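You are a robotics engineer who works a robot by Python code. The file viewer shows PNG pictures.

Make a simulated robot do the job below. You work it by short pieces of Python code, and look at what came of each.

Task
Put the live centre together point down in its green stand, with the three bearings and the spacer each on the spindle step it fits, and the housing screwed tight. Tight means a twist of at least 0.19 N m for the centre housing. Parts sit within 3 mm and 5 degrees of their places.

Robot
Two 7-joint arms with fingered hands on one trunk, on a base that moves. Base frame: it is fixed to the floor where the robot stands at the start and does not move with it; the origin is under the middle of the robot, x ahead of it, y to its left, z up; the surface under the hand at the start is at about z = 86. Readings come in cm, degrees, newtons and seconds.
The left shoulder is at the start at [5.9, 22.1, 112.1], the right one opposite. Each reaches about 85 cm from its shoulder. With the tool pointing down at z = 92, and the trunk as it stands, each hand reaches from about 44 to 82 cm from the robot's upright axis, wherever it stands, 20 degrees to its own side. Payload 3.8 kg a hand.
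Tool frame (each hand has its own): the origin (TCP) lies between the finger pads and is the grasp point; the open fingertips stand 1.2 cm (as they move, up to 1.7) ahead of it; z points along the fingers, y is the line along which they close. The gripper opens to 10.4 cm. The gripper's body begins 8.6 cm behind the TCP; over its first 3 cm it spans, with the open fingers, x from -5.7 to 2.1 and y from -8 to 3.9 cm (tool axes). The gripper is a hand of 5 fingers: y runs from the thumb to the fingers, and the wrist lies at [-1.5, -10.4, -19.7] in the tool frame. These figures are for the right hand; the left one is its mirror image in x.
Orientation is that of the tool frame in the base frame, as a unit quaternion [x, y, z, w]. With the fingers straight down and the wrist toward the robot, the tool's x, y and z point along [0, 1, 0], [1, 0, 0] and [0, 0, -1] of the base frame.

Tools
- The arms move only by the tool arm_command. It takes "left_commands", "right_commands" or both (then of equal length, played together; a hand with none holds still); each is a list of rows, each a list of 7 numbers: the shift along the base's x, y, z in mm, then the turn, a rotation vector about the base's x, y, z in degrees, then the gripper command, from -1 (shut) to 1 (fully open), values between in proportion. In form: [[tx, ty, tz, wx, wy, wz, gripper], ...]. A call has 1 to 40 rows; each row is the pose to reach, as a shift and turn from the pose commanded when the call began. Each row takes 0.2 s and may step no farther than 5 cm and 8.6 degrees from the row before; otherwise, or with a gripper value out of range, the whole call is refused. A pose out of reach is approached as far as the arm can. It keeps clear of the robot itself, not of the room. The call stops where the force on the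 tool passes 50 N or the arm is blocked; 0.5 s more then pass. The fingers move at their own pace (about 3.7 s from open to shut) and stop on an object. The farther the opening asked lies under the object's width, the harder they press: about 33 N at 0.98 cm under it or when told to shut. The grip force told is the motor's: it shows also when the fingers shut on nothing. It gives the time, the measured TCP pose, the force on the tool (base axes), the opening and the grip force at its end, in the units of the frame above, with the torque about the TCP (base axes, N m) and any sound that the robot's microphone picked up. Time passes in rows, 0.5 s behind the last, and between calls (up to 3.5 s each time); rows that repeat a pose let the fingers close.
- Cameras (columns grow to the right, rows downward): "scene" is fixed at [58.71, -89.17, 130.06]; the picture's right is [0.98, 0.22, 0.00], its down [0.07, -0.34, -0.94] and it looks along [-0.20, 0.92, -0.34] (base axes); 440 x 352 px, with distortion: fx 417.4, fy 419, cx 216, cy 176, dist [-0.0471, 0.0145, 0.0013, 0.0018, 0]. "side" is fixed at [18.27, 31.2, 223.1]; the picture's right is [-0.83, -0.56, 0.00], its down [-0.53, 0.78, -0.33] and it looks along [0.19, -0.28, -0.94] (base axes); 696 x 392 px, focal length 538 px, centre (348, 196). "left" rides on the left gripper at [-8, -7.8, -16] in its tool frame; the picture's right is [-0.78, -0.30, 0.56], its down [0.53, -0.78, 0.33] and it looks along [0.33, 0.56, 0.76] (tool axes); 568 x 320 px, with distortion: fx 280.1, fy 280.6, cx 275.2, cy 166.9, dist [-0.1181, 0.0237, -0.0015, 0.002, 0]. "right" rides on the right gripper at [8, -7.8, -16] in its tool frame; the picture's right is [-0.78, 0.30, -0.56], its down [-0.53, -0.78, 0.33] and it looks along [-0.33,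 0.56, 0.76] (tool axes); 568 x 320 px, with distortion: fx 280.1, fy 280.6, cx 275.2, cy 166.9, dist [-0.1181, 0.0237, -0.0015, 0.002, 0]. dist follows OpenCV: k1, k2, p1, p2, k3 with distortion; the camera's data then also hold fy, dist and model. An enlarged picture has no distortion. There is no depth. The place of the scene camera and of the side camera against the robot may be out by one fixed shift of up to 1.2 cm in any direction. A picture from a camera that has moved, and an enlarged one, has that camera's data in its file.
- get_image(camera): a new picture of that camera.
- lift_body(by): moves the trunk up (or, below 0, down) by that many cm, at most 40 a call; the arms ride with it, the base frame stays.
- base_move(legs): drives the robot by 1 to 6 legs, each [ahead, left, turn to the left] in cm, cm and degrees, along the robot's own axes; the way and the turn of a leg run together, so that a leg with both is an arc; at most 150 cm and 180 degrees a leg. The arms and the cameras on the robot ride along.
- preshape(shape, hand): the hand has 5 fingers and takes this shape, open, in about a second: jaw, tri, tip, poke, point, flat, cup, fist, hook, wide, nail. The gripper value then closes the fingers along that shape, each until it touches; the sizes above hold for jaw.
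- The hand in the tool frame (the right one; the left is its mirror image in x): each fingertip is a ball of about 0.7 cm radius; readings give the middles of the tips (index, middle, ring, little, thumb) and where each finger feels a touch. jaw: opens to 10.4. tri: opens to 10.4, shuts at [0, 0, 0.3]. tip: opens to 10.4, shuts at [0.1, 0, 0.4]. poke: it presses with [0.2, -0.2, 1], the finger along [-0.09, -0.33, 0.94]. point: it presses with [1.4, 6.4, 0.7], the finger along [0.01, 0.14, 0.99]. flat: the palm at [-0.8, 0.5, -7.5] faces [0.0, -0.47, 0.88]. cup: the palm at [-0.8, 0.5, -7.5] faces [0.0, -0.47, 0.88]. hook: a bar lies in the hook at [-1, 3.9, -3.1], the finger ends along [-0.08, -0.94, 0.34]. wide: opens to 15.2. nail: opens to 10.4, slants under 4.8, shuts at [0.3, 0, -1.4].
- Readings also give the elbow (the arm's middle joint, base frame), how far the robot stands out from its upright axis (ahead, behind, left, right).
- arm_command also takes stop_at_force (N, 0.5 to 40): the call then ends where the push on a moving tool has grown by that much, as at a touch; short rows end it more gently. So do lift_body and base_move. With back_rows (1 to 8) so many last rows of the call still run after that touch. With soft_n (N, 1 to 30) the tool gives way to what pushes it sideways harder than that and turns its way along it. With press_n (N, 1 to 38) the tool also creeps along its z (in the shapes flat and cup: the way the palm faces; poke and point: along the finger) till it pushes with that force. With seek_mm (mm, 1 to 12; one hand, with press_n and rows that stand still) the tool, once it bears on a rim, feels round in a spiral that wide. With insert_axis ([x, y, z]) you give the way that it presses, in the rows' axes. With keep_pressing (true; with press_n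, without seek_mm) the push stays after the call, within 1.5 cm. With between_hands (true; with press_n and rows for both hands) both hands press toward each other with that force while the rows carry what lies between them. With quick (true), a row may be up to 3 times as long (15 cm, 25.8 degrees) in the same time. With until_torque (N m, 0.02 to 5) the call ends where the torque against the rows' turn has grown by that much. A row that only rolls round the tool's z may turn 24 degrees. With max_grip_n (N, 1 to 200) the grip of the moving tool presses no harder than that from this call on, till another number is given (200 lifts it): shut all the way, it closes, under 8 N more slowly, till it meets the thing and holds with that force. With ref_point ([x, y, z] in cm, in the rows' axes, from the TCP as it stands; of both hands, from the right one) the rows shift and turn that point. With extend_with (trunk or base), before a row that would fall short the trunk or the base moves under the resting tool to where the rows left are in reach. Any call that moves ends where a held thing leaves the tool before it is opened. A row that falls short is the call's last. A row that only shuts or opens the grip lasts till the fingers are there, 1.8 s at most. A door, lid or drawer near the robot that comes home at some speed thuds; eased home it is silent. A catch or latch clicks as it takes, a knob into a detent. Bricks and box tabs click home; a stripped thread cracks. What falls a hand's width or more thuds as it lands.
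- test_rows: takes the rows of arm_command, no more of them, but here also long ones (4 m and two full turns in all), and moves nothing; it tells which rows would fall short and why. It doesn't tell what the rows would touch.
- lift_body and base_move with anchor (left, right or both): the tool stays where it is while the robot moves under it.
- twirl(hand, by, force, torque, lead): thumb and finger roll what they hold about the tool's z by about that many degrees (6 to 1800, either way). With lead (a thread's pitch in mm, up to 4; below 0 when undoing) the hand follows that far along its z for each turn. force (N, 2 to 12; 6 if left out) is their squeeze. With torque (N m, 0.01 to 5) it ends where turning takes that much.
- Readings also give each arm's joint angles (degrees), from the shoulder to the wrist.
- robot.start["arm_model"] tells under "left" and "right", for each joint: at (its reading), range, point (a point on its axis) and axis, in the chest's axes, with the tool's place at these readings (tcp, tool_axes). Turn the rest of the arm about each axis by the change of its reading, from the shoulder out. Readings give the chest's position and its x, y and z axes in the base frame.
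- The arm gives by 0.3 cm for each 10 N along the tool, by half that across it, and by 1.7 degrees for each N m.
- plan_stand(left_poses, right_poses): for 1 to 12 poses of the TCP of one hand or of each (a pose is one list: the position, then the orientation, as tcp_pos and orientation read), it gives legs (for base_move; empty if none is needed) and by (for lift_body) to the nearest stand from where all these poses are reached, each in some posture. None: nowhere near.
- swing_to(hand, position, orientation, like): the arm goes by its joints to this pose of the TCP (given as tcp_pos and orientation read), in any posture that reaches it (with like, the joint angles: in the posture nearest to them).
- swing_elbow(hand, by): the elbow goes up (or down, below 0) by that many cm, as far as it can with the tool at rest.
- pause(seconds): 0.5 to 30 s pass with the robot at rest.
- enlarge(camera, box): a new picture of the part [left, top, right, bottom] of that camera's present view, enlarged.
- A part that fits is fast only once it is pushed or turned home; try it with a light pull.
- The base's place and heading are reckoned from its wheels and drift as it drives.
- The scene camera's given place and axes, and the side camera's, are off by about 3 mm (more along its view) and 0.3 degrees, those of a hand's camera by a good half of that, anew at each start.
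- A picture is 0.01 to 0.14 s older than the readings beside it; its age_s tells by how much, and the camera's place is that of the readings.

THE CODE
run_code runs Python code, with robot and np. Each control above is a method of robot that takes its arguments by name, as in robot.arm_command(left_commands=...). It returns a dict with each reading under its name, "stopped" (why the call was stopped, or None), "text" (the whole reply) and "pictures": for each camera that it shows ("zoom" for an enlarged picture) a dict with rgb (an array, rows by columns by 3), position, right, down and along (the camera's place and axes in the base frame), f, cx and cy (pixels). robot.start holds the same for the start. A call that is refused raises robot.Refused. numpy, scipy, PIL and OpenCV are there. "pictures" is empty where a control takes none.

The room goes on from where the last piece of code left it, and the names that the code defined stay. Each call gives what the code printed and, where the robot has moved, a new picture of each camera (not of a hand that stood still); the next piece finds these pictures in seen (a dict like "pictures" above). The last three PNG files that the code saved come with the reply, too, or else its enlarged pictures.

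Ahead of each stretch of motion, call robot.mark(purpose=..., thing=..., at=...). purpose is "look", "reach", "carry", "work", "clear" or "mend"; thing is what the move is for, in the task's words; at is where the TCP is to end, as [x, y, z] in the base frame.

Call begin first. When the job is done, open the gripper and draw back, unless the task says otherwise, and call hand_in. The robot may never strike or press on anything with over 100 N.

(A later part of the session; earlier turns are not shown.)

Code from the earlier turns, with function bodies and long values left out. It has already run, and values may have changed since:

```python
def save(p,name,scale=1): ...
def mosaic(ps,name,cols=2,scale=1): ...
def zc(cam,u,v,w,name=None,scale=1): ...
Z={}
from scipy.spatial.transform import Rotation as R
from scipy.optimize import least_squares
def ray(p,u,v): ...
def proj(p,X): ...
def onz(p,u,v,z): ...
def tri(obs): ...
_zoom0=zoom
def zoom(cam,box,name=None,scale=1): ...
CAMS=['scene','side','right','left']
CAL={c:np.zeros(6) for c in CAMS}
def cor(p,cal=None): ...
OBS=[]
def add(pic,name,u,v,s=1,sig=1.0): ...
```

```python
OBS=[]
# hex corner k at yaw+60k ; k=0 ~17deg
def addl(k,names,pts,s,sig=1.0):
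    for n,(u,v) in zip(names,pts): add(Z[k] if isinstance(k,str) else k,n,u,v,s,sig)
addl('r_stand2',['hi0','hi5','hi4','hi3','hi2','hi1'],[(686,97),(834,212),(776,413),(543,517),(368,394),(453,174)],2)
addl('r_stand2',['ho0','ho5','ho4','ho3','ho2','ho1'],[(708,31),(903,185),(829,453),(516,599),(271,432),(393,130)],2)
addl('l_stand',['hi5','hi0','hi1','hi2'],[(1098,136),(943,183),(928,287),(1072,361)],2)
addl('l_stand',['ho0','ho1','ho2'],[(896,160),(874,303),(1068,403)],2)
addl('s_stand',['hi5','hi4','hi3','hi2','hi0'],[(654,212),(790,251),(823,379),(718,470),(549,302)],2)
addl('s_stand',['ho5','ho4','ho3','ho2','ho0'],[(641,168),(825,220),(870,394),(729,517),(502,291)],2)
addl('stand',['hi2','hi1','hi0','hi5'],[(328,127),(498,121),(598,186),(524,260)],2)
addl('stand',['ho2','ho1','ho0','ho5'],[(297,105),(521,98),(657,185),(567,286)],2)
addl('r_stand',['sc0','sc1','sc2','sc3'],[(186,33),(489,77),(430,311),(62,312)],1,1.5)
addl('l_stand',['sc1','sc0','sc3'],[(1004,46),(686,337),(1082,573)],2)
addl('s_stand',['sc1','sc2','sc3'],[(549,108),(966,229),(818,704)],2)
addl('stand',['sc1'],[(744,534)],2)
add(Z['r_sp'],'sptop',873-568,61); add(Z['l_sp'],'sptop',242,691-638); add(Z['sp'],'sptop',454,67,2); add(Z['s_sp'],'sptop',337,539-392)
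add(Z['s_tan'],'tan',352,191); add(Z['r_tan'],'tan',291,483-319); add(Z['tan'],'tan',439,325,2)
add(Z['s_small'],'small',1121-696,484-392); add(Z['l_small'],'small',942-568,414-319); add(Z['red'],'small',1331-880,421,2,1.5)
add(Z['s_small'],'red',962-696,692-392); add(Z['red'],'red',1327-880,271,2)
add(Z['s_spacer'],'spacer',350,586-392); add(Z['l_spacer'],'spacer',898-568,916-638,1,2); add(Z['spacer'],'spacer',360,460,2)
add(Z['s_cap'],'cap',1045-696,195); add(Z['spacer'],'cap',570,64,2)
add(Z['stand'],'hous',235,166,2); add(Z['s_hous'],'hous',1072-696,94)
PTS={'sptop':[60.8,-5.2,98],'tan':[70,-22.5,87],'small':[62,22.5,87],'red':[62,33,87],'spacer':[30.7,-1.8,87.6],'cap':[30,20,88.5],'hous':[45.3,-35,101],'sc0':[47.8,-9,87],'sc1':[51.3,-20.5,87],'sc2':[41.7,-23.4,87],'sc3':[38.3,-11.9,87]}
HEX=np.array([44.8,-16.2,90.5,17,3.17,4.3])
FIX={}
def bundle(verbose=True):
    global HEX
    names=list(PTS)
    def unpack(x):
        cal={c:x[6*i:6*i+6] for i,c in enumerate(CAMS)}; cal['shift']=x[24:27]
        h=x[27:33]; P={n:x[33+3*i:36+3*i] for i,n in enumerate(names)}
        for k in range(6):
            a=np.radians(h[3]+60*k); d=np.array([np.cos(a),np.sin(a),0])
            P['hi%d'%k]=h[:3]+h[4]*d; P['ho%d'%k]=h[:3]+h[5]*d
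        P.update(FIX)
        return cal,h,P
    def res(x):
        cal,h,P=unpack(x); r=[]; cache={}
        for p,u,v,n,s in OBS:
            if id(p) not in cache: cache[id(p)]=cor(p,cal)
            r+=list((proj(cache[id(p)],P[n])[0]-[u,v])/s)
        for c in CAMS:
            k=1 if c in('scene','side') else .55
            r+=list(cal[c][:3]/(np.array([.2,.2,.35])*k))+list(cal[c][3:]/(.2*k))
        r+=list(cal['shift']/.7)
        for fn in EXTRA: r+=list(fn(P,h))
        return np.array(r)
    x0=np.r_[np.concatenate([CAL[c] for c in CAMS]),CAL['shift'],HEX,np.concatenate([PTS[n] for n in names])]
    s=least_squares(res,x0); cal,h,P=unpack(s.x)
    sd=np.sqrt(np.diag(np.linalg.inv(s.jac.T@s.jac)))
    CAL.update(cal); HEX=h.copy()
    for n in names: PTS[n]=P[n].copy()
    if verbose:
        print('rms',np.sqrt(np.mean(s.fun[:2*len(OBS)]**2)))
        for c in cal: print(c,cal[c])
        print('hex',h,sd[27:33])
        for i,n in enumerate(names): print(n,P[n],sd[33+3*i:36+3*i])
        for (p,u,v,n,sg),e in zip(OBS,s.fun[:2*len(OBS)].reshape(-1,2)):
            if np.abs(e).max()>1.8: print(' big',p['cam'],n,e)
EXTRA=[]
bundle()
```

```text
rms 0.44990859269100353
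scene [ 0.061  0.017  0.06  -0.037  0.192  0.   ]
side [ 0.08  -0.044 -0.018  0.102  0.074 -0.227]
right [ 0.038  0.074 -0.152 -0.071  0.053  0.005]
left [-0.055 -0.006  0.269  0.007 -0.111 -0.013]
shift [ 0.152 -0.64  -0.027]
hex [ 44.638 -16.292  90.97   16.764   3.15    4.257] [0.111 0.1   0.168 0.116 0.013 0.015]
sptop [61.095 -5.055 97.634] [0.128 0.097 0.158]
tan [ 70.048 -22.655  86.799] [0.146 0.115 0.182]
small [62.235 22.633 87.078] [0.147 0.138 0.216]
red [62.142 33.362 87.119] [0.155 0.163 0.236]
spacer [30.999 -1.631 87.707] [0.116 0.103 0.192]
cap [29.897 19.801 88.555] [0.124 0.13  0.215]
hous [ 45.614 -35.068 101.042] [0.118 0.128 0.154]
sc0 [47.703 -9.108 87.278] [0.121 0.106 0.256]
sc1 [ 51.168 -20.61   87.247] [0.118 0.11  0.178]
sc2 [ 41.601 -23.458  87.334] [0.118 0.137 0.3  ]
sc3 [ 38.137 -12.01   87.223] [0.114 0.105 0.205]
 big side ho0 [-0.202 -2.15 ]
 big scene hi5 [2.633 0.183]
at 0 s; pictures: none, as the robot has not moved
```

```python
def sil(p,u,v,c):
    # silhouette point -> (radius, z) about the vertical axis through c
    o,d=ray(cor(p),u,v); t=((np.array(c[:2])-o[:2])@d[:2])/(d[:2]@d[:2]); X=o+t*d
    return round(float(np.cross(d[:2]/np.linalg.norm(d[:2]),X[:2]-np.array(c[:2]))),3),round(X[2],3)
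def front(p,u,v,c,r):
    o,d=ray(cor(p),u,v); a=d[:2]@d[:2]; w=o[:2]-np.array(c[:2]); b=2*w@d[:2]; cc=w@w-r*r
    t=(-b-np.sqrt(max(b*b-4*a*cc,0)))/(2*a); return round((o+t*d)[2],3)
import warnings; warnings.filterwarnings('ignore')
c=PTS['sptop']; p=Z['sp']
for n,l,r_ in [('top',(425,100),(477,100)),('s3',(404,190),(483,190)),('s2',(386,250),(490,255)),('s1',(370,295),(499,300)),('flange',(328,335),(534,345)),('holder',(224,345),(637,378))]:
    print(n,sil(p,l[0]/2,l[1]/2,c),sil(p,r_[0]/2,r_[1]/2,c))
for n,u,v,r_ in [('top',452,80,.5),('s3 top',447,150,.5),('s3 edge',445,158,.75),('s2 top',440,240,.75),('s2 edge',437,249,1.0),('s1 top',435,293,1.0),('s1 edge',433,303,1.25),('fl top',430,351,1.25),('fl edge',428,369,2.0),('fl bot',427,388,2.0),('hold top',420,441,4),('hold bot',405,700,4)]:
    print(n,front(p,u/2,v/2,c,r_))
print('tan'); c=PTS['tan']; p=Z['tan']
print(sil(p,318/2,320/2,c),sil(p,559/2,352/2,c),sil(p,369/2,315/2,c),sil(p,511/2,337/2,c),front(p,430/2,441/2,c,1.7))
print('red'); c=PTS['red']; p=Z['red']
print(sil(p,(1234-880)/2,275/2,c),sil(p,(1419-880)/2,285/2,c),sil(p,(1276-880)/2,270/2,c),sil(p,(1378-880)/2,275/2,c),front(p,(1324-880)/2,343/2,c,2.35))
print('small'); c=PTS['small']
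print(sil(p,(1377-880)/2,432/2,c),front(p,(1345-880)/2,483/2,c,1.1))
print('spacer'); c=PTS['spacer']; p=Z['spacer']
print(sil(p,295/2,470/2,c),sil(p,423/2,467/2,c),sil(p,321/2,463/2,c),sil(p,398/2,462/2,c),front(p,361/2,565/2,c,1.3))
print('cap'); c=PTS['cap']
print(sil(p,468/2,80/2,c),sil(p,673/2,80/2,c),sil(p,503/2,67/2,c),sil(p,638/2,67/2,c),front(p,570/2,152/2,c,2.4))
print([onz(cor(p),u/2,v/2,86.1) for u,v in [(448,176),(540,207),(663,193),(693,149)]])
print([onz(cor(p),u/2,v/2,87.2) for u,v in [(448,134),(663,151),(693,107)]])
cs=np.array([onz(cor(Z['s_cap']),u-696,v,87.2) for u,v in [(1013,131),(1088,136),(1121,204),(1078,269),(1003,263),(971,194)]]); print(cs,cs.mean(0)); d=cs-cs.mean(0); print(np.linalg.norm(d,axis=1),np.degrees(np.arctan2(d[:,1],d[:,0]))%60)
print('housing'); c=PTS['hous']; p=Z['hous2']
for l,r_ in [((379,58),(494,58)),((375,365),(502,365)),((356,362),(521,362)),((319,470),(558,470)),((323,590),(555,590))]:
    print(sil(p,l[0]/2,l[1]/2,c),sil(p,r_[0]/2,r_[1]/2,c))
print(front(p,440/2,661/2,c,2.9),front(p,440/2,549/2,c,2.9),front(p,440/2,410/2,c,1.9),front(p,440/2,397/2,c,1.45))
```

```text
top (0.5, np.float64(96.885)) (-0.481, np.float64(96.98))
s3 (0.756, np.float64(94.96)) (-0.745, np.float64(95.114))
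s2 (1.007, np.float64(93.652)) (-0.988, np.float64(93.757))
s1 (1.244, np.float64(92.657)) (-1.236, np.float64(92.821))
flange (1.997, np.float64(91.716)) (-1.981, np.float64(91.945))
holder (4.014, np.float64(91.335)) (-3.99, np.float64(91.523))
top 97.54
s3 top 96.082
s3 edge 96.013
s2 top 94.288
s2 edge 94.2
s1 top 93.268
s1 edge 93.162
fl top 92.137
fl edge 92.092
fl bot 91.687
hold top 91.495
hold bot 85.928
tan
(1.73, np.float64(86.476)) (-1.739, np.float64(86.793)) (1.008, np.float64(86.731)) (-1.04, np.float64(86.861)) 85.863
red
(2.343, np.float64(86.815)) (-2.305, np.float64(86.948)) (1.296, np.float64(87.033)) (-1.265, np.float64(87.12)) 85.995
small
(-1.08, np.float64(86.924)) 85.949
spacer
(1.315, np.float64(87.541)) (-1.285, np.float64(87.502)) (0.784, np.float64(87.67)) (-0.779, np.float64(87.629)) 85.966
cap
(2.516, np.float64(88.193)) (-2.471, np.float64(88.118)) (1.66, np.float64(88.505)) (-1.621, np.float64(88.457)) 87.182
[array([27.251, 17.968, 86.1  ]), array([29.952, 16.491, 86.1  ]), array([32.606, 18.011, 86.1  ]), array([32.637, 21.032, 86.1  ])]
[array([27.281, 17.951, 87.2  ]), array([32.624, 17.97 , 87.2  ]), array([32.639, 21.044, 87.2  ])]
[[32.614 18.312 87.2  ]
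 [29.923 16.728 87.2  ]
 [27.231 18.239 87.2  ]
 [27.216 21.382 87.2  ]
 [29.892 22.915 87.2  ]
 [32.576 21.389 87.2  ]] [29.909 19.827 87.2  ]
[3.1   3.1   3.113 3.109 3.087 3.09 ] [30.751 30.268 30.683 30.001 30.305 30.353]
housing
(1.347, np.float64(100.763)) (-1.334, np.float64(100.734))
(1.557, np.float64(92.41)) (-1.539, np.float64(92.366))
(2.017, np.float64(92.521)) (-2.002, np.float64(92.465))
(2.98, np.float64(89.476)) (-2.933, np.float64(89.383))
(2.955, np.float64(85.89)) (-2.891, np.float64(85.788))
85.922 89.181 92.381 92.435
at 0 s; pictures: none, as the robot has not moved
```

```python
R0=np.array([[0,1,0],[1,0,0],[0,0,-1.]])
def Ry(psi): return R.from_euler('z',psi,degrees=True)*R.from_matrix(R0)
def pose(p,psi): return list(map(float,p))+list(map(float,Ry(psi).as_quat()))
sd=dict(robot.start['pictures']['side']); sd['cam']='side'
print('near edge',[onz(cor(sd),u,v,85.95) for u,v in [(436,112),(364,360)]])
print('wall',[onz(cor(Z['s_small']),u-696,v-392,85.95) for u,v in [(953,395),(790,780)]],[onz(cor(Z['s_tan']),u,v,85.95) for u,v in [(122,0),(0,288)]])
print('tray',[onz(cor(sd),u,v,89) for u,v in [(263,231),(302,243),(283,299),(241,285)]])
ST=[44.64,-16.29]
for nm,L,Rr in [('cap0',[pose([29.9,19.8,88.3],0)],None),('cap-45',[pose([29.9,19.8,88.3],-45)],None),('cap-70',[pose([29.9,19.8,88.3],-70)],None),
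  ('standL-45',[pose(ST+[93],-45),pose(ST+[103],-45)],None),('standL-70',[pose(ST+[93],-70),pose(ST+[103],-70)],None),
  ('spacerL-70',[pose([31,-1.6,87.4],-70)],None),('spacerR70',None,[pose([31,-1.6,87.4],70)]),
  ('standR0',None,[pose(ST+[93],0),pose(ST+[115],0)]),('standR45',None,[pose(ST+[93],45),pose(ST+[115],45)]),
  ('tan',None,[pose([70,-22.6,87],0)]),('red',[pose([62.1,33.4,87],0)],None)]:
    kw={}
    if L: kw['left_poses']=L
    if Rr: kw['right_poses']=Rr
    try: print(nm,robot.plan_stand(**kw)['text'])
    except Exception as e: print(nm,'ERR',e)
```

```text
near edge [array([ 39.177, -45.522,  85.95 ]), array([18.509, 22.727, 85.95 ])]
wall [array([71.133, 23.614, 85.95 ]), array([66.123, 40.296, 85.95 ])] [array([ 85.745, -25.15 ,  85.95 ]), array([81.05 , -9.502, 85.95 ])]
tray [array([57.766, 11.021, 89.   ]), array([47.572,  7.936, 89.   ]), array([43.09 , 22.148, 89.   ]), array([53.821, 25.255, 89.   ])]
cap0 legs: []
by: 20.0
cap-45 legs: []
by: 10.0
cap-70 legs: []
by: 10.0
standL-45 legs: []
by: 0.0
standL-70 legs: []
by: 0.0
spacerL-70 legs: []
by: 0.0
spacerR70 legs: []
by: 0.0
standR0 legs: []
by: 0.0
standR45 legs: []
by: 0.0
tan legs: []
by: -10.0
red legs: []
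by: 0.0
at 0 s; pictures: scene, side
```

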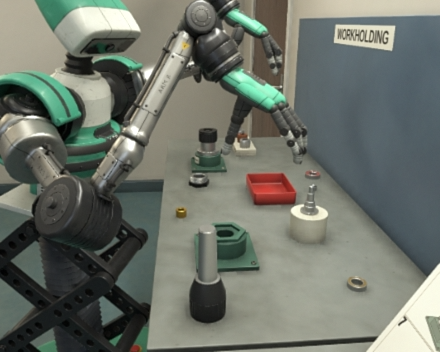

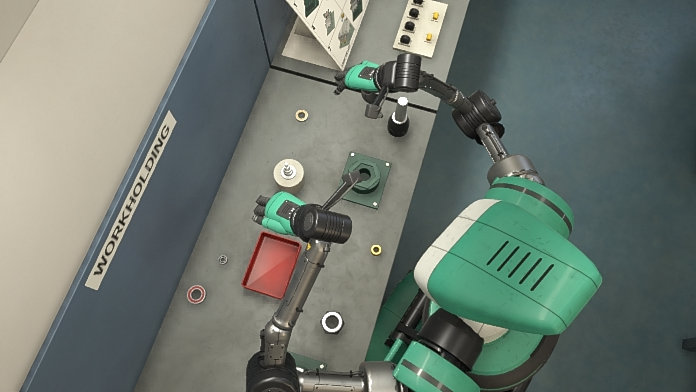

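```python
AM=robot.start['arm_model']
S=robot.start
def fk(h,q,st=None,joints=False):
    st=st or S
    m=AM[h]; Rm=np.eye(3); t=np.zeros(3); pts=[]
    for i in range(7):
        a=np.array(m['axis'][i]); p=np.array(m['point'][i])
        pts.append(Rm@p+t)
        Ri=R.from_rotvec(a*np.radians(q[i]-m['at'][i])).as_matrix()
        t=t+Rm@(p-Ri@p); Rm=Rm@Ri
    tcp=Rm@np.array(m['tcp'])+t; ax=Rm@np.array(m['tool_axes']).T
    C=np.array(st['chest axes']).T; c=np.array(st['chest position'])
    if joints: return C@tcp+c, C@ax, np.array([C@p+c for p in pts])
    return C@tcp+c, C@ax
print(fk('left',S['left_joint angles'],joints=True))
def ik(h,p,Rt,q0,st=None,wc=0.002):
    lo,hi=np.array(AM[h]['range']).T
    def res(q):
        t,A=fk(h,q,st)
        return np.r_[t-p,np.degrees((R.from_matrix(A)*Rt.inv()).as_rotvec())*.5,wc*100*((q-(lo+hi)/2)/((hi-lo)/2))**5]
    s=least_squares(res,np.clip(q0,lo+.01,hi-.01),bounds=(lo,hi),max_nfev=60)
    return s.x,np.linalg.norm(s.fun[:6])
T={'cap':[29.9,19.8,88.3],'cap+':[29.9,19.8,96],'stand':ST+[93],'stand+':ST+[102],'spindle':[61.1,-5,96],'spindle+':[61.1,-5,104],'red':[62.1,33.4,87],'tan':[70,-22.6,87],'spacer':[31,-1.6,87.4],'small':[62.2,22.6,87],'hous':[45.6,-35,100],'hous+':[45.6,-35,114],'stand++':ST+[114]}
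import time; t0=time.time()
for h,names,ys in [('left',['cap','cap+','stand','stand+','red','small','spacer','spindle'],range(-120,61,20)),('right',['stand','stand+','stand++','spindle','spindle+','tan','spacer','hous','hous+'],range(-60,121,20))]:
    print(h,list(ys))
    for n in names:
        out=[]
        for y in ys:
            q,e=ik(h,np.array(T[n]),Ry(y),np.array(S[h+'_joint angles']))
            lo,hi=np.array(AM[h]['range']).T
            out.append('%3d/j%d'%(np.minimum(q-lo,hi-q).min(),np.minimum(q-lo,hi-q).argmin()+1) if e<.05 else 'x%5.1f'%e)
        print('%9s'%n,' '.join(out))
print(time.time()-t0)
```

```text
(array([ 45.019,  10.237, 119.781]), array([[ 0.   ,  1.   ,  0.001],
       [ 1.   , -0.   ,  0.001],
       [ 0.001,  0.001, -1.   ]]), array([[  5.906,  15.14 , 112.085],
       [  5.906,  22.04 , 112.085],
       [ 12.812,  27.2  , 113.642],
       [ 29.929,  37.311, 119.273],
       [ 33.13 ,  29.819, 126.525],
       [ 34.56 ,  11.739, 139.501],
       [ 37.873,  11.74 , 135.105]]))
left [-120, -100, -80, -60, -40, -20, 0, 20, 40, 60]
      cap  13/j4   7/j4   0/j4 x  2.5 x  5.4 x  7.9 x  9.2 x  8.4 x  6.2 x  3.4
     cap+  13/j4   7/j4   0/j4 x  2.6 x  5.3 x  7.6 x  8.7 x  8.1 x  6.1 x  3.4
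    stand  25/j2  31/j2  35/j2  35/j2  33/j2  27/j2  19/j2  12/j2   4/j2 x  0.2
   stand+  24/j2  30/j2  34/j2  35/j2  33/j2  27/j2  20/j2  12/j2   4/j2 x  0.5
      red x  2.9 x  0.9  29/j6  38/j6  44/j6  50/j6  52/j6  45/j6  37/j6  28/j6
    small x  1.1  24/j6  36/j6  47/j6  56/j6  46/j6  44/j6  38/j6  32/j6  23/j6
   spacer  22/j4  14/j4   7/j4   1/j4 x  0.5 x  0.1   4/j4  10/j4  10/j7 x  0.7
  spindle x  1.8  24/j2  34/j2  40/j2  42/j2  40/j2  35/j2  27/j2  18/j2   7/j2
right [-60, -40, -20, 0, 20, 40, 60, 80, 100, 120]
    stand  18/j6  14/j4   9/j4   7/j4   9/j4  14/j4  21/j4  29/j4  36/j6  28/j6
   stand+  15/j6  17/j4  12/j4  10/j4  12/j4  17/j4  24/j4  32/j4  30/j6  22/j6
  stand++   7/j6  11/j6  17/j6  23/j4  24/j4  29/j4  32/j6  27/j6  21/j6  12/j6
  spindle x  0.6  20/j6  31/j6  32/j6  39/j6  45/j6  44/j6  40/j6  29/j6 x  0.2
 spindle+  17/j6  24/j6  28/j6  28/j6  34/j6  36/j6  38/j6  34/j6  23/j6 x  0.9
      tan  20/j6  26/j6  33/j6  45/j6  50/j6  50/j6  29/j4 x  2.1 x  4.8 x  7.2
   spacer x  0.7  10/j7   5/j4 x  0.4 x  1.9 x  2.0 x  0.6   4/j4  11/j4  19/j4
     hous  10/j6  15/j4  14/j4  17/j4  23/j4  31/j4  35/j6  25/j6  19/j6  10/j6
    hous+   2/j6   8/j6  16/j6  22/j6  25/j6  25/j6  21/j6  14/j6   6/j6   0/j6
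12.309764862060547
at 0 s; pictures: none, as the robot has not moved
```

```python
from scipy.ndimage import gaussian_filter1d
def cur(h): return np.array(S[h+'_tcp_pos'],float),R.from_quat(S[h+'_orientation'])
def yaw_tilt(Rc):
    y=Rc.apply([0,1,0]); psi=np.degrees(np.arctan2(y[1],y[0]))
    return psi,np.degrees((Rc*Ry(psi).inv()).as_rotvec())
GRIP={'left':1.0,'right':1.0}
def gv(gap): return float(np.clip(gap/10.4*2-1,-1,1))
def mkrows(h,wps,v=3.5,w=7.0,n=None,blend=0.08,start=None):
    # wps: list of (pos, yaw or Rotation or None, grip or None); smooth, eased path
    p0,Rs=start or cur(h)
    K=[np.r_[0,0,0,0,0,0,GRIP[h]]]
    for p,r,g in wps:
        rv=K[-1][3:6] if r is None else np.degrees(((r if isinstance(r,R) else Ry(r))*Rs.inv()).as_rotvec())
        K.append(np.r_[(np.array(p,float)-p0)*10,rv,K[-1][6] if g is None else g])
    K=np.array(K); d=np.diff(K,axis=0)
    L=np.maximum(np.maximum(np.linalg.norm(d[:,:3],axis=1)/10/v,np.linalg.norm(d[:,3:6],axis=1)/w),1e-3)
    s=np.r_[0,np.cumsum(L)]; ss=np.linspace(0,s[-1],401)
    P=np.array([np.interp(ss,s,K[:,j]) for j in range(7)]).T
    if len(wps)>1 and blend>0:
        E=np.vstack([2*P[0]-P[:0:-1],P,2*P[-1]-P[-2::-1]])
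        P=gaussian_filter1d(E,blend*400/2,axis=0)[400:801]
    if n is None: n=int(np.clip(np.ceil(s[-1]*1.25)+1,2,40))
    t=np.arange(1,n+1)/n; a=.2
    u=np.where(t<a,t*t/(2*a),np.where(t>1-a,1-a-(1-t)**2/(2*a),t-a/2))/(1-a)
    rows=np.array([np.interp(u*400,np.arange(401),P[:,j]) for j in range(7)]).T
    rows[-1]=K[-1]; rows[:,6]=np.clip(rows[:,6],-1,1)
    return rows.round(3).tolist()
def show(h):
    p,Rc=cur(h); psi,tl=yaw_tilt(Rc)
    print(h,'t',S['clock'],'pos',p,'yaw %.2f'%psi,'tilt',tl,'F',S[h+'_wrist_force'],'T',S[h+'_ft_torque'],'gap',S[h+'_finger_gap'],'gf',S[h+'_gripper_force'],'stopped',S['stopped'])
    print('  tips',np.array(S[h+'_fingertips']).tolist(),'q',S[h+'_joint angles'],'elbow',S[h+'_elbow'])
    known=('tcp_pos','orientation','wrist_force:','ft_torque','finger_gap','gripper_force','_shape','fingertips','joint angles','_elbow','trunk travel','robot x','stands out','chest ','clock')
    for l in S['text'].split('\n'):
        if not any(k in l for k in known): print('  |',l)
def upd(r):
    global S
    S={**S,**r}; return r
def arm(h,rows,**kw):
    r=upd(robot.arm_command(**{h+'_commands':rows},**kw)); GRIP[h]=rows[-1][6]; show(h); return r
def both(lr,rr,**kw):
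    r=upd(robot.arm_command(left_commands=lr,right_commands=rr,**kw)); GRIP['left']=lr[-1][6]; GRIP['right']=rr[-1][6]; show('left'); show('right'); return r
def test(h,rows):
    r=robot.test_rows(**{h+'_commands':rows}); print(len(rows),r['text']); return r
print('chuck',[onz(cor(Z['cap']),u/2,v/2,85.95) for u,v in [(362,425),(701,417)]],onz(cor(Z['cap']),352/2,280/2,86.75))
print(sil(Z['cap'],518/2,5/2,[28,45]))
rows=mkrows('left',[([36,17,106],-70,None),([29.9,19.8,93],-95,gv(7.2))]); test('left',rows)
rows=mkrows('left',[([29.9,19.8,93],-95,gv(7.2))]); test('left',rows)
rows=mkrows('left',[([36,17,106],-70,None),([29.9,19.8,93],-95,gv(7.2)),([29.9,19.8,88.3],-95,None),([31,17,97],-90,None),(ST+[97],-48.6,None),(ST+[93],-48.6,None)],blend=0); test('left',rows)
q,e=ik('left',np.array([29.9,19.8,88.3]),Ry(-95),np.array(S['left_joint angles'])); print(q,e,fk('left',q,joints=True)[2])
```

```text
chuck [array([25.192, 29.033, 85.95 ]), array([35.677, 32.154, 85.95 ])] [21.433 41.362 86.75 ]
(1.367, np.float64(96.092))
19 every row is in reach
left fingertips at the last pose, as now bent (base frame): [[28.8, 14.1, 92.7], [30.5, 13.9, 92.6], [32.2, 13.6, 93.0], [33.7, 13.8, 94.9], [30.4, 25.7, 92.8]]
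18 every row is in reach
left fingertips at the last pose, as now bent (base frame): [[28.8, 14.1, 92.7], [30.5, 13.9, 92.6], [32.2, 13.6, 93.0], [33.7, 13.8, 94.9], [30.4, 25.7, 92.8]]
38 every row is in reach
left fingertips at the last pose, as now bent (base frame): [[48.0, -21.0, 92.7], [49.4, -19.9, 92.6], [50.7, -18.9, 93.0], [51.7, -17.7, 94.9], [40.8, -11.8, 92.8]]
[ 70.977  92.844 -70.187 138.088 115.656 -60.785 -59.356] 0.0033223942353167507 [[  5.906  15.14  112.085]
 [  5.906  22.04  112.085]
 [  5.527  30.79  112.294]
 [  7.557  51.351 112.323]
 [ 16.901  45.952 110.746]
 [ 32.322  30.075 108.024]
 [ 32.029  26.773 103.63 ]]
at 0 s; pictures: scene, side
```

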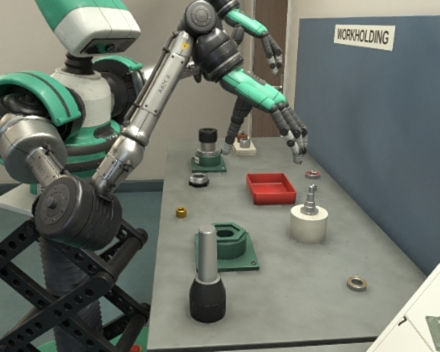

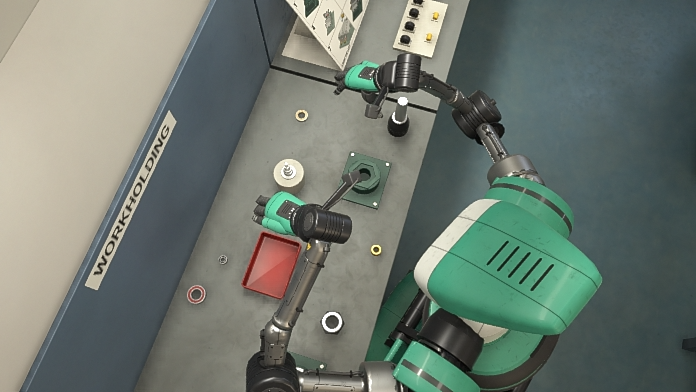

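```python
robot.mark(purpose='reach',thing='hex cap of the live centre',at=[29.9,19.8,88.3])
r=upd(robot.preshape(shape='tri',hand='left')); show('left')
rows=mkrows('left',[([34,17.5,104],-75,gv(8)),([29.9,19.8,91.5],-95,gv(6.8))])
r=arm('left',rows)
print(S['chest position'],S['chest axes'],S['robot x, y, heading'])
```

```text
left t 0.9 pos [ 44.99  10.25 119.73] yaw 0.08 tilt [0. 0. 0.] F [0.8, -0.4, -0.8] T [0.01, -0.01, 0.01] gap 10.2 gf 0.1 stopped None
  tips [[-0.91, 5.83, 0.26], [0.87, 5.96, 0.39], [2.51, -0.67, -5.2], [3.73, -0.82, -5.48], [-0.01, -5.87, 0.2]] q [112.5, 36.1, -54.2, 108.9, 76.8, -115.2, 63.6] elbow [29.85, 37.38, 119.23]
left t 5.4 pos [29.84 19.88 91.42] yaw -95.04 tilt [-0.109  0.12  -0.   ] F [0.6, 0.3, -0.1] T [0.0, -0.01, 0.0] gap 6.98 gf 0.1 stopped None
  tips [[-0.78, 4.1, 0.37], [0.88, 4.08, 0.44], [2.51, -0.7, -5.55], [3.69, -0.93, -6.17], [-0.01, -4.25, 0.33]] q [66.6, 93.6, -58.9, 138.7, 120.2, -64.6, -57.3] elbow [7.04, 51.33, 112.91]
  | left joints allow a turn about the tool's z of: [160.0, -10.0]
[2.05, -0.04, 112.61] [[0.9852, 0.0, -0.1714], [0.0, 1.0, 0.0], [0.1714, 0.0, 0.9852]] [0.42, 0.12, 0.1]
at 6 s; pictures: scene, left, side
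```

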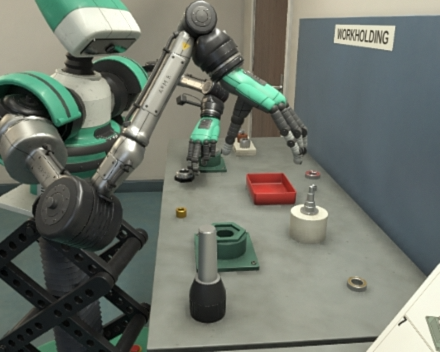

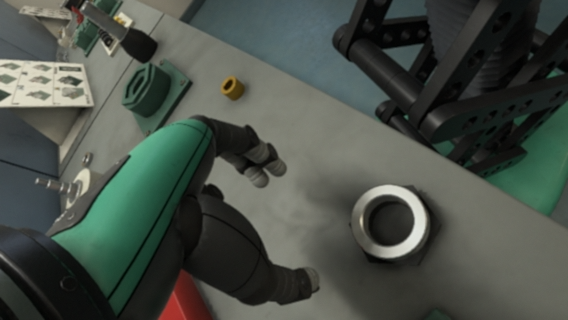

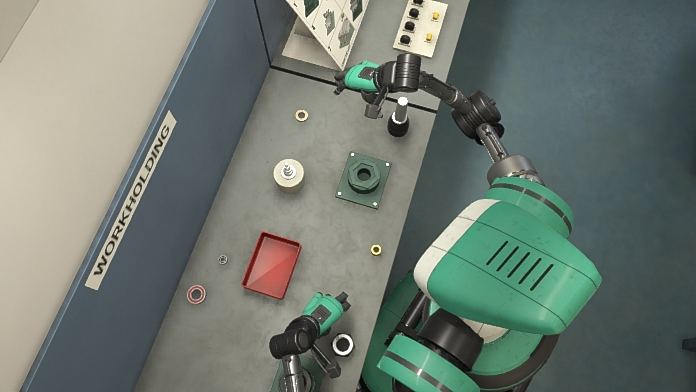

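```python
print(r['text'])
print(np.array(rows))
Z['cap2']=zc('scene',194,168,74,'a.png',2)
Z['s_cap2']=zc('side',338,330,116,'b.png',2)
Z['l_cap2']=zc('left',391,222,170,'c.png',2)
```

```text
clock: 5.4
left_tcp_pos: [29.84, 19.88, 91.42]
left_orientation: [0.999, -0.044, -0.001, 0.001]
left_wrist_force: [0.6, 0.3, -0.1]
left_ft_torque: [0.0, -0.01, 0.0]
left_finger_gap: 6.98
left_gripper_force: 0.1
left_shape: tri
left_fingertips: [[-0.78, 4.1, 0.37], [0.88, 4.08, 0.44], [2.51, -0.7, -5.55], [3.69, -0.93, -6.17], [-0.01, -4.25, 0.33]]
left_joint angles: [66.6, 93.6, -58.9, 138.7, 120.2, -64.6, -57.3]
left_elbow: [7.04, 51.33, 112.91]
right_tcp_pos: [51.9, -23.97, 110.29]
right_orientation: [0.707, 0.708, -0.001, 0.0]
right_wrist_force: [-0.6, -0.2, -0.3]
right_ft_torque: [0.03, -0.04, -0.01]
right_finger_gap: 10.35
right_gripper_force: 0.0
right_shape: jaw
right_fingertips: [[0.58, 5.82, 0.33], [-1.12, 5.93, 0.36], [-2.82, 5.97, 0.0], [-4.21, 5.71, -1.9], [-0.05, -5.9, 0.19]]
right_joint angles: [73.0, 40.8, -21.8, 111.3, 51.5, -115.2, 33.5]
right_elbow: [27.27, -40.43, 104.12]
left joints allow a turn about the tool's z of: [160.0, -10.0]
trunk travel left (down, up): [-20.1, 25.5]
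robot x, y, heading: [0.42, 0.12, 0.1]
stands out: [59.5, 32.0, 58.3, 48.2]
chest position: [2.05, -0.04, 112.61]
chest axes: [[0.9852, 0.0, -0.1714], [0.0, 1.0, 0.0], [0.1714, 0.0, 0.9852]]
[[  -1.164    0.768   -1.666    0.       0.      -0.795    0.995]
 [  -4.656    3.072   -6.664    0.       0.      -3.181    0.98 ]
 [ -10.476    6.911  -14.995    0.       0.      -7.157    0.956]
 [ -18.625   12.286  -26.657    0.       0.     -12.724    0.922]
 [ -27.937   18.43   -39.986    0.       0.     -19.086    0.883]
 [ -37.249   24.573  -53.315    0.       0.     -25.448    0.844]
 [ -46.561   30.716  -66.643    0.       0.     -31.81     0.804]
 [ -55.874   36.859  -79.972    0.       0.     -38.171    0.765]
 [ -65.186   43.002  -93.301    0.       0.     -44.533    0.726]
 [ -74.498   49.146 -106.629    0.       0.     -50.895    0.687]
 [ -83.81    55.289 -119.958    0.       0.     -57.257    0.648]
 [ -93.123   61.432 -133.294    0.       0.     -63.618    0.609]
 [-102.449   67.554 -147.143    0.       0.     -69.93     0.569]
 [-111.913   73.475 -165.972    0.       0.     -75.757    0.525]
 [-121.606   79.06  -193.103    0.       0.     -80.778    0.472]
 [-131.369   84.543 -222.753    0.       0.     -85.553    0.418]
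 [-139.914   89.337 -248.805    0.       0.     -89.722    0.37 ]
 [-146.017   92.761 -267.413    0.       0.     -92.699    0.335]
 [-149.679   94.815 -278.578    0.       0.     -94.486    0.315]
 [-150.9     95.5   -282.3      0.       0.     -95.081    0.308]]
at 6 s; pictures: a.png, b.png, c.png
```

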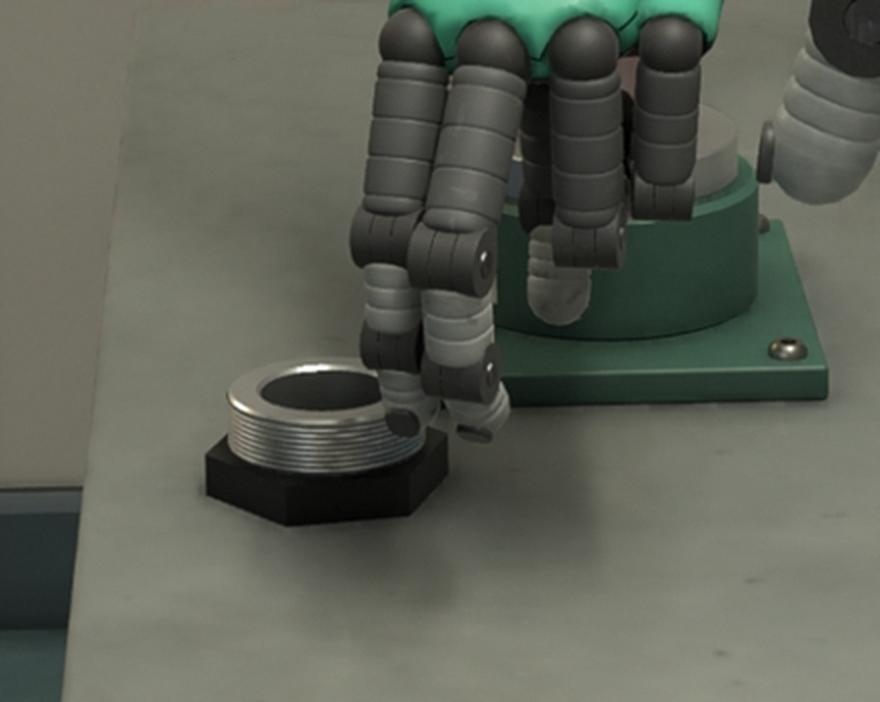

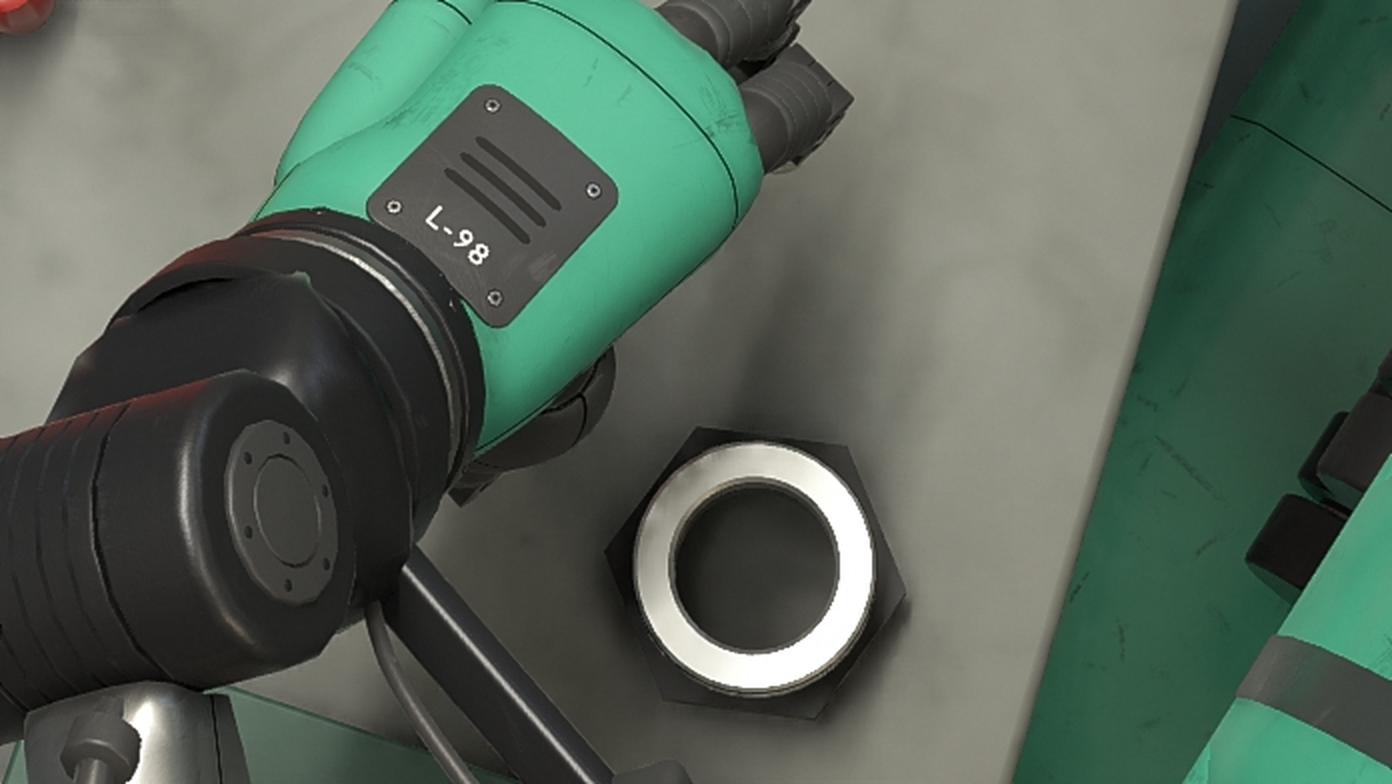

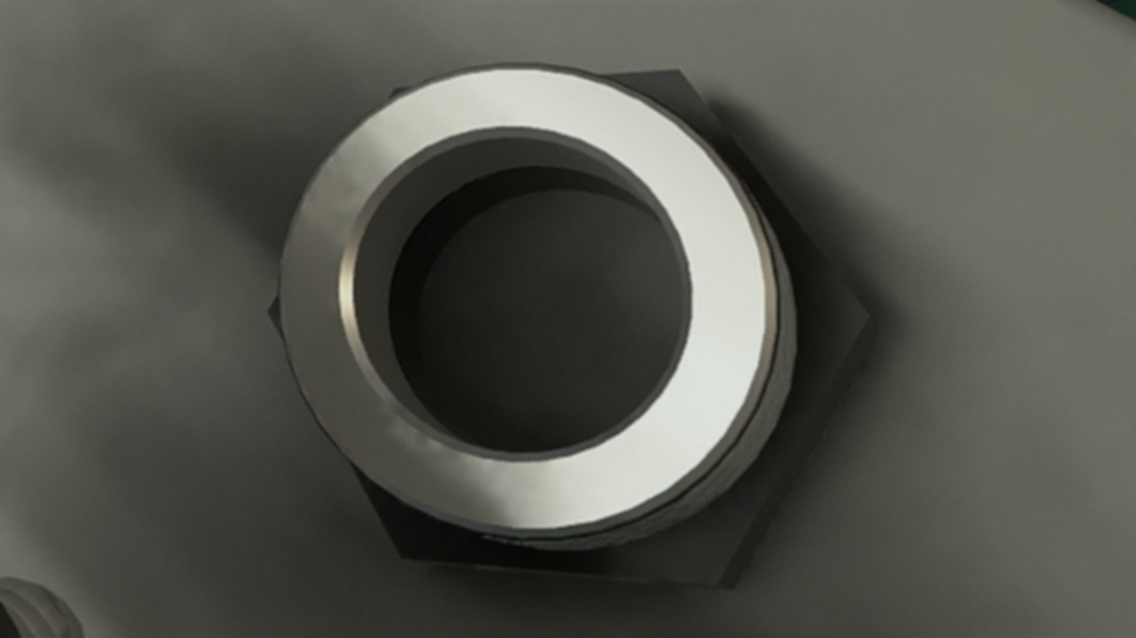

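```python
Z['l_stand2']=zc('left',152,92,110,'a.png',2)
Z['l_spacer2']=zc('left',232,88,95)
Z['l_sp2']=zc('left',60,178,95)
Z['l_hous2']=zc('left',110,28,95)
Z['s_stand2']=zc('side',365,178,116)
mosaic([Z['l_spacer2'],Z['l_sp2'],Z['l_hous2']],'b.png')
save(Z['s_stand2'],'c.png',2)
cs=np.array([onz(cor(Z['s_cap2']),u/2,v/2,87.2) for u,v in [(697,425),(848,446),(906,592),(815,720),(663,699),(605,552)]]); print(cs.mean(0)); d=cs-cs.mean(0); print(np.linalg.norm(d,axis=1),np.degrees(np.arctan2(d[:,1],d[:,0]))%60)
cs=np.array([onz(cor(Z['l_cap2']),u/2,v/2,87.2) for u,v in [(395,90),(679,70),(869,315),(722,586),(402,557),(268,312)]]); print(cs.mean(0)); d=cs-cs.mean(0); print(np.linalg.norm(d,axis=1),np.degrees(np.arctan2(d[:,1],d[:,0]))%60)
```

```text
[24.688 22.765 87.2  ]
[3.147 3.119 3.082 3.135 3.109 3.094] [26.876 27.114 26.813 26.88  27.364 27.052]
[24.562 22.881 87.2  ]
[3.074 3.075 3.075 3.108 3.071 3.086] [27.434 27.32  27.195 27.69  26.887 27.067]
at 6 s; pictures: a.png, b.png, c.png
```

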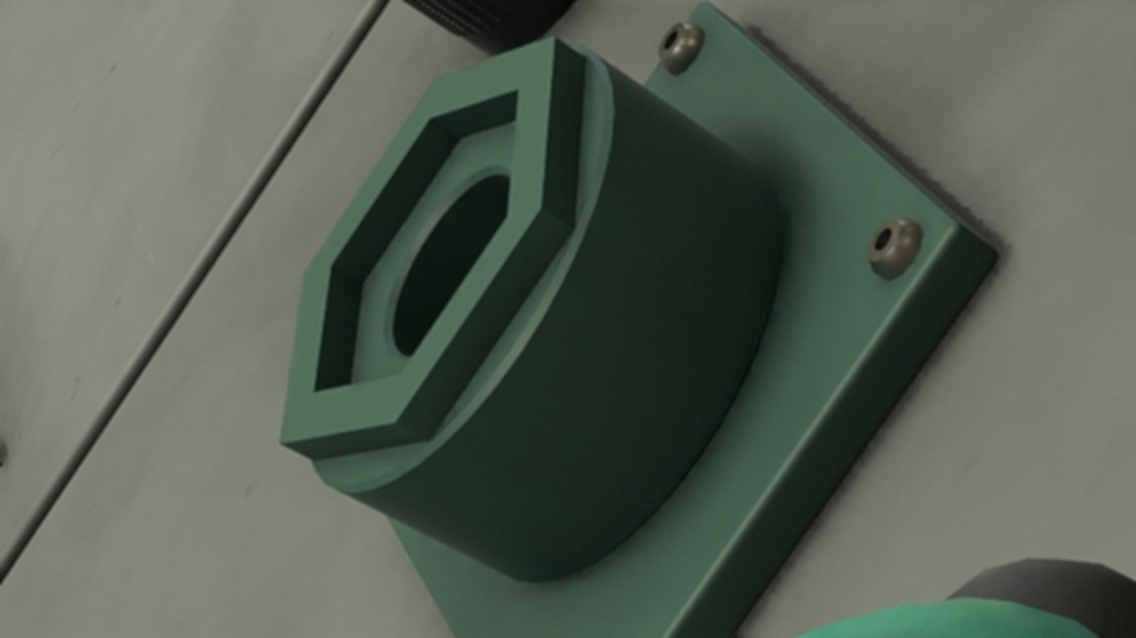

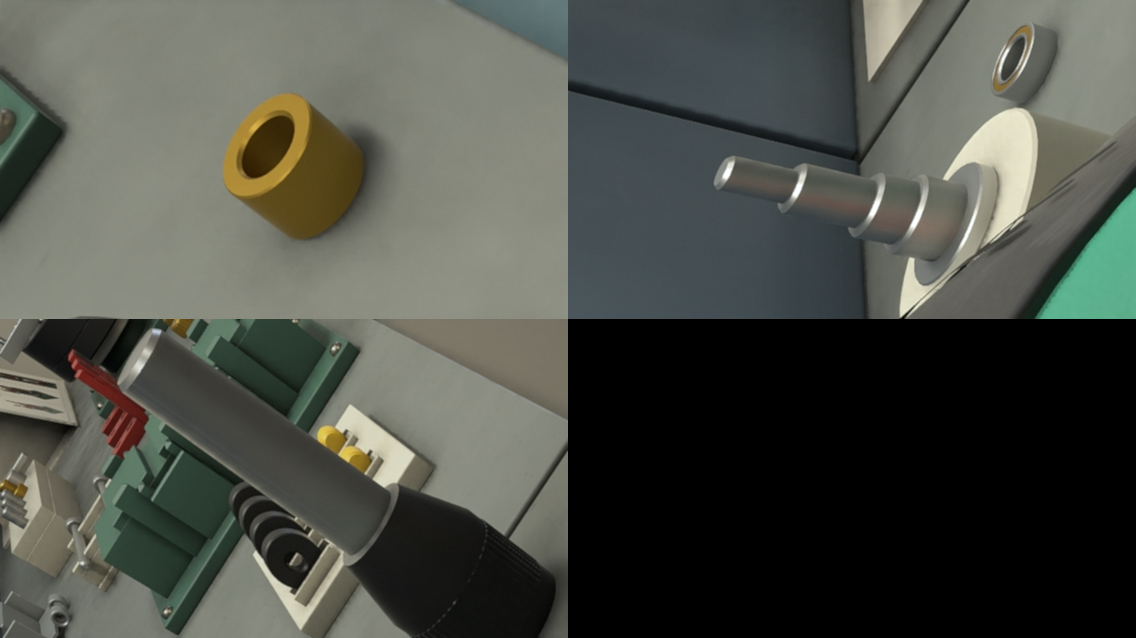

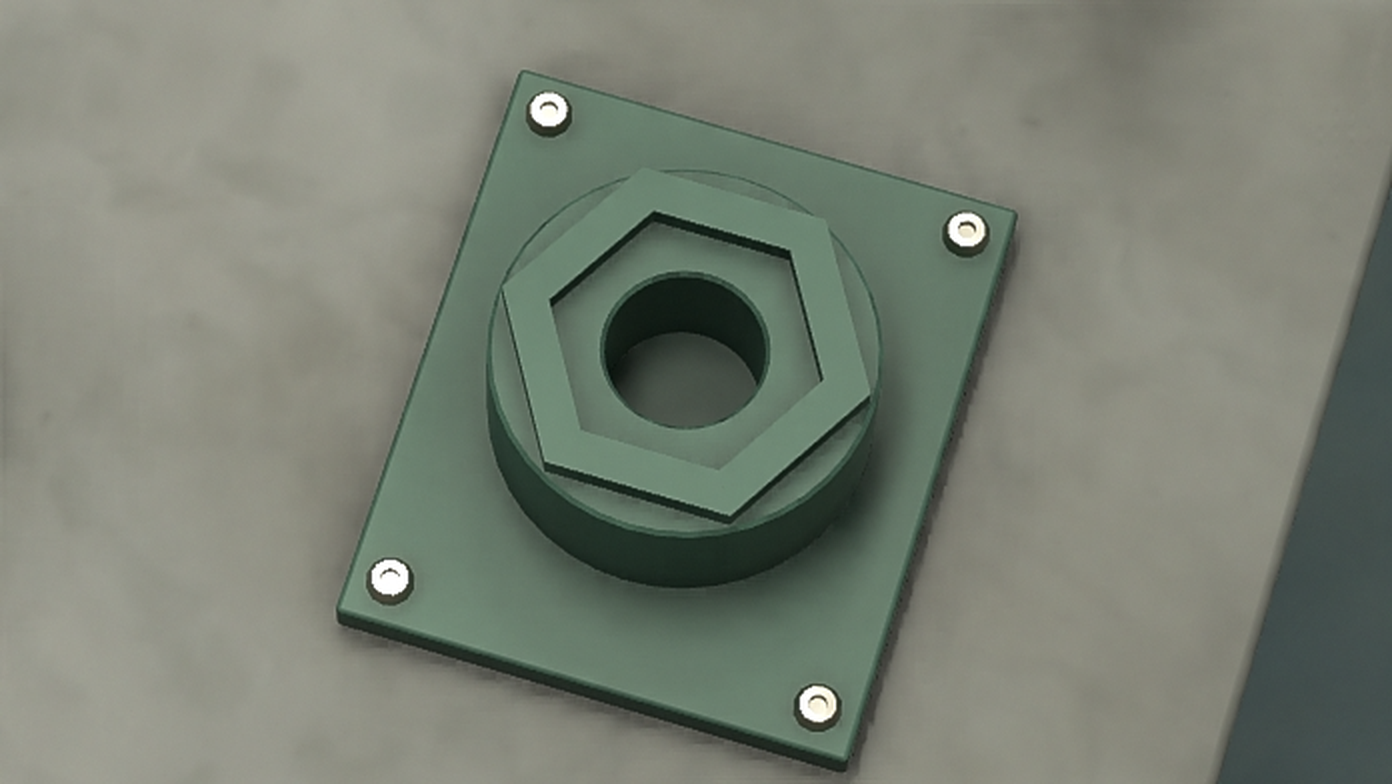

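```python
OBS=[o for o in OBS if not (o[0]['cam']=='scene' and o[3]=='hi5') and not (o[0]['cam']=='side' and o[3]=='ho0')]
addl('l_stand2',['hi3','hi4','hi5','hi0'],[(518,90),(431,118),(331,265),(314,392)],2,1.5)
addl('l_stand2',['ho3','ho2','ho1','ho0'],[(555,37),(541,206),(395,421),(280,443)],2,1.5)
addl('l_stand2',['sc2','sc3'],[(672,41),(882,240)],2,1.5)
addl('s_stand2',['sc0','hi1','ho1'],[(390,577),(580,429),(545,463)],2)
add(Z['l_spacer2'],'spacer',266,144,1,1.5); add(Z['l_sp2'],'sptop',723-568,173,1,1.5); add(Z['l_sp2'],'tan',1014-568,59,1,1.5); add(Z['l_hous2'],'hous',137,358-319,1,1.5)
for i,(a,b) in enumerate(zip([(697,425),(848,446),(906,592),(815,720),(663,699),(605,552)],[(268,312),(395,90),(679,70),(869,315),(722,586),(402,557)])):
    PTS['cc%d'%i]=onz(cor(Z['s_cap2']),a[0]/2,a[1]/2,87.2)
    print(i,PTS['cc%d'%i],onz(cor(Z['l_cap2']),b[0]/2,b[1]/2,87.2))
print([onz(cor(Z['cap2']),u/2,v/2,87.2) for u,v in [(206,454),(286,481),(411,474),(448,431)]])
for y in [-95,-105,-115,-125,-135]:
    q,e=ik('left',np.array([24.6,22.85,88.3]),Ry(y),np.array(S['left_joint angles'])); print(y,q,e,fk('left',q,joints=True)[2][[3,5]])
    test('left',mkrows('left',[([24.6,22.85,91.4],y,None),([24.6,22.85,88.3],y,None)]))
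for y in [-70,-95]: print(robot.plan_stand(left_poses=[pose([24.6,22.85,88.3],y),pose([24.6,22.85,92],y)])['text'])
```

```text
0 [27.324 21.045 87.2  ] [27.152 21.204 87.2  ]
1 [24.531 19.65  87.2  ] [24.424 19.81  87.2  ]
2 [21.937 21.375 87.2  ] [21.83 21.47 87.2 ]
3 [22.062 24.478 87.2  ] [21.978 24.547 87.2  ]
4 [24.831 25.871 87.2  ] [24.687 25.986 87.2  ]
5 [27.443 24.172 87.2  ] [27.301 24.27  87.2  ]
[array([21.98 , 21.042, 87.2  ]), array([24.492, 19.63 , 87.2  ]), array([27.365, 20.774, 87.2  ]), array([27.445, 23.984, 87.2  ])]
-95 [ 92.928 107.1   -93.415 144.    118.008 -65.428 -67.865] 0.7254590088126076 [[  0.21   50.857 112.474]
 [ 27.82   33.52  107.82 ]]
5 left hand would fall short: row 3, 4, 5 (row 3: joint 4 at its end (1 is at the shoulder); short by 1.7 cm and 0.0 degrees; the last pose is in reach with the trunk moved by 5.0 cm; with extend_with the robot looks for a place from which the rows are in reach)
left fingertips at the last pose, as now bent (base frame): [[23.5, 18.8, 88.0], [25.2, 18.7, 88.0], [27.2, 23.3, 93.9], [28.4, 23.4, 94.6], [25.0, 27.0, 88.1]]
-105 [ 84.208 103.725 -84.56  143.207 120.347 -68.026 -74.831] 0.006429841474201286 [[  2.113  51.144 113.32 ]
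 [ 28.772  32.552 108.022]]
5 every row is in reach
left fingertips at the last pose, as now bent (base frame): [[22.8, 19.1, 88.0], [24.5, 18.6, 88.0], [27.3, 22.8, 93.9], [28.5, 22.7, 94.6], [25.8, 26.9, 88.1]]
-115 [ 79.135  99.159 -78.962 140.888 121.644 -72.799 -81.077] 0.004740769526148958 [[  4.489  51.369 113.113]
 [ 30.391  31.68  108.022]]
6 every row is in reach
left fingertips at the last pose, as now bent (base frame): [[22.2, 19.4, 88.0], [23.8, 18.7, 88.0], [27.2, 22.4, 93.9], [28.4, 22.1, 94.6], [26.5, 26.6, 88.1]]
-125 [ 67.638  94.791 -66.955 138.905 122.163 -77.697 -86.787] 0.0036066080424389624 [[  6.805  51.405 112.786]
 [ 31.835  30.541 108.022]]
8 every row is in reach
left fingertips at the last pose, as now bent (base frame): [[21.7, 19.9, 88.0], [23.1, 18.9, 88.0], [27.1, 22.0, 93.9], [28.2, 21.4, 94.6], [27.1, 26.3, 88.1]]
-135 [ 47.364  89.944 -45.75  137.287 121.094 -83.999 -91.261] 0.0027793094810709845 [[  8.902  51.277 111.504]
 [ 33.059  29.169 108.022]]
10 every row is in reach
left fingertips at the last pose, as now bent (base frame): [[21.2, 20.5, 88.0], [22.4, 19.3, 88.0], [26.9, 21.5, 93.9], [27.9, 20.8, 94.6], [27.7, 25.8, 88.1]]
legs: []
by: 10.0
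legs: []
by: 10.0
at 6 s; pictures: scene, side
```

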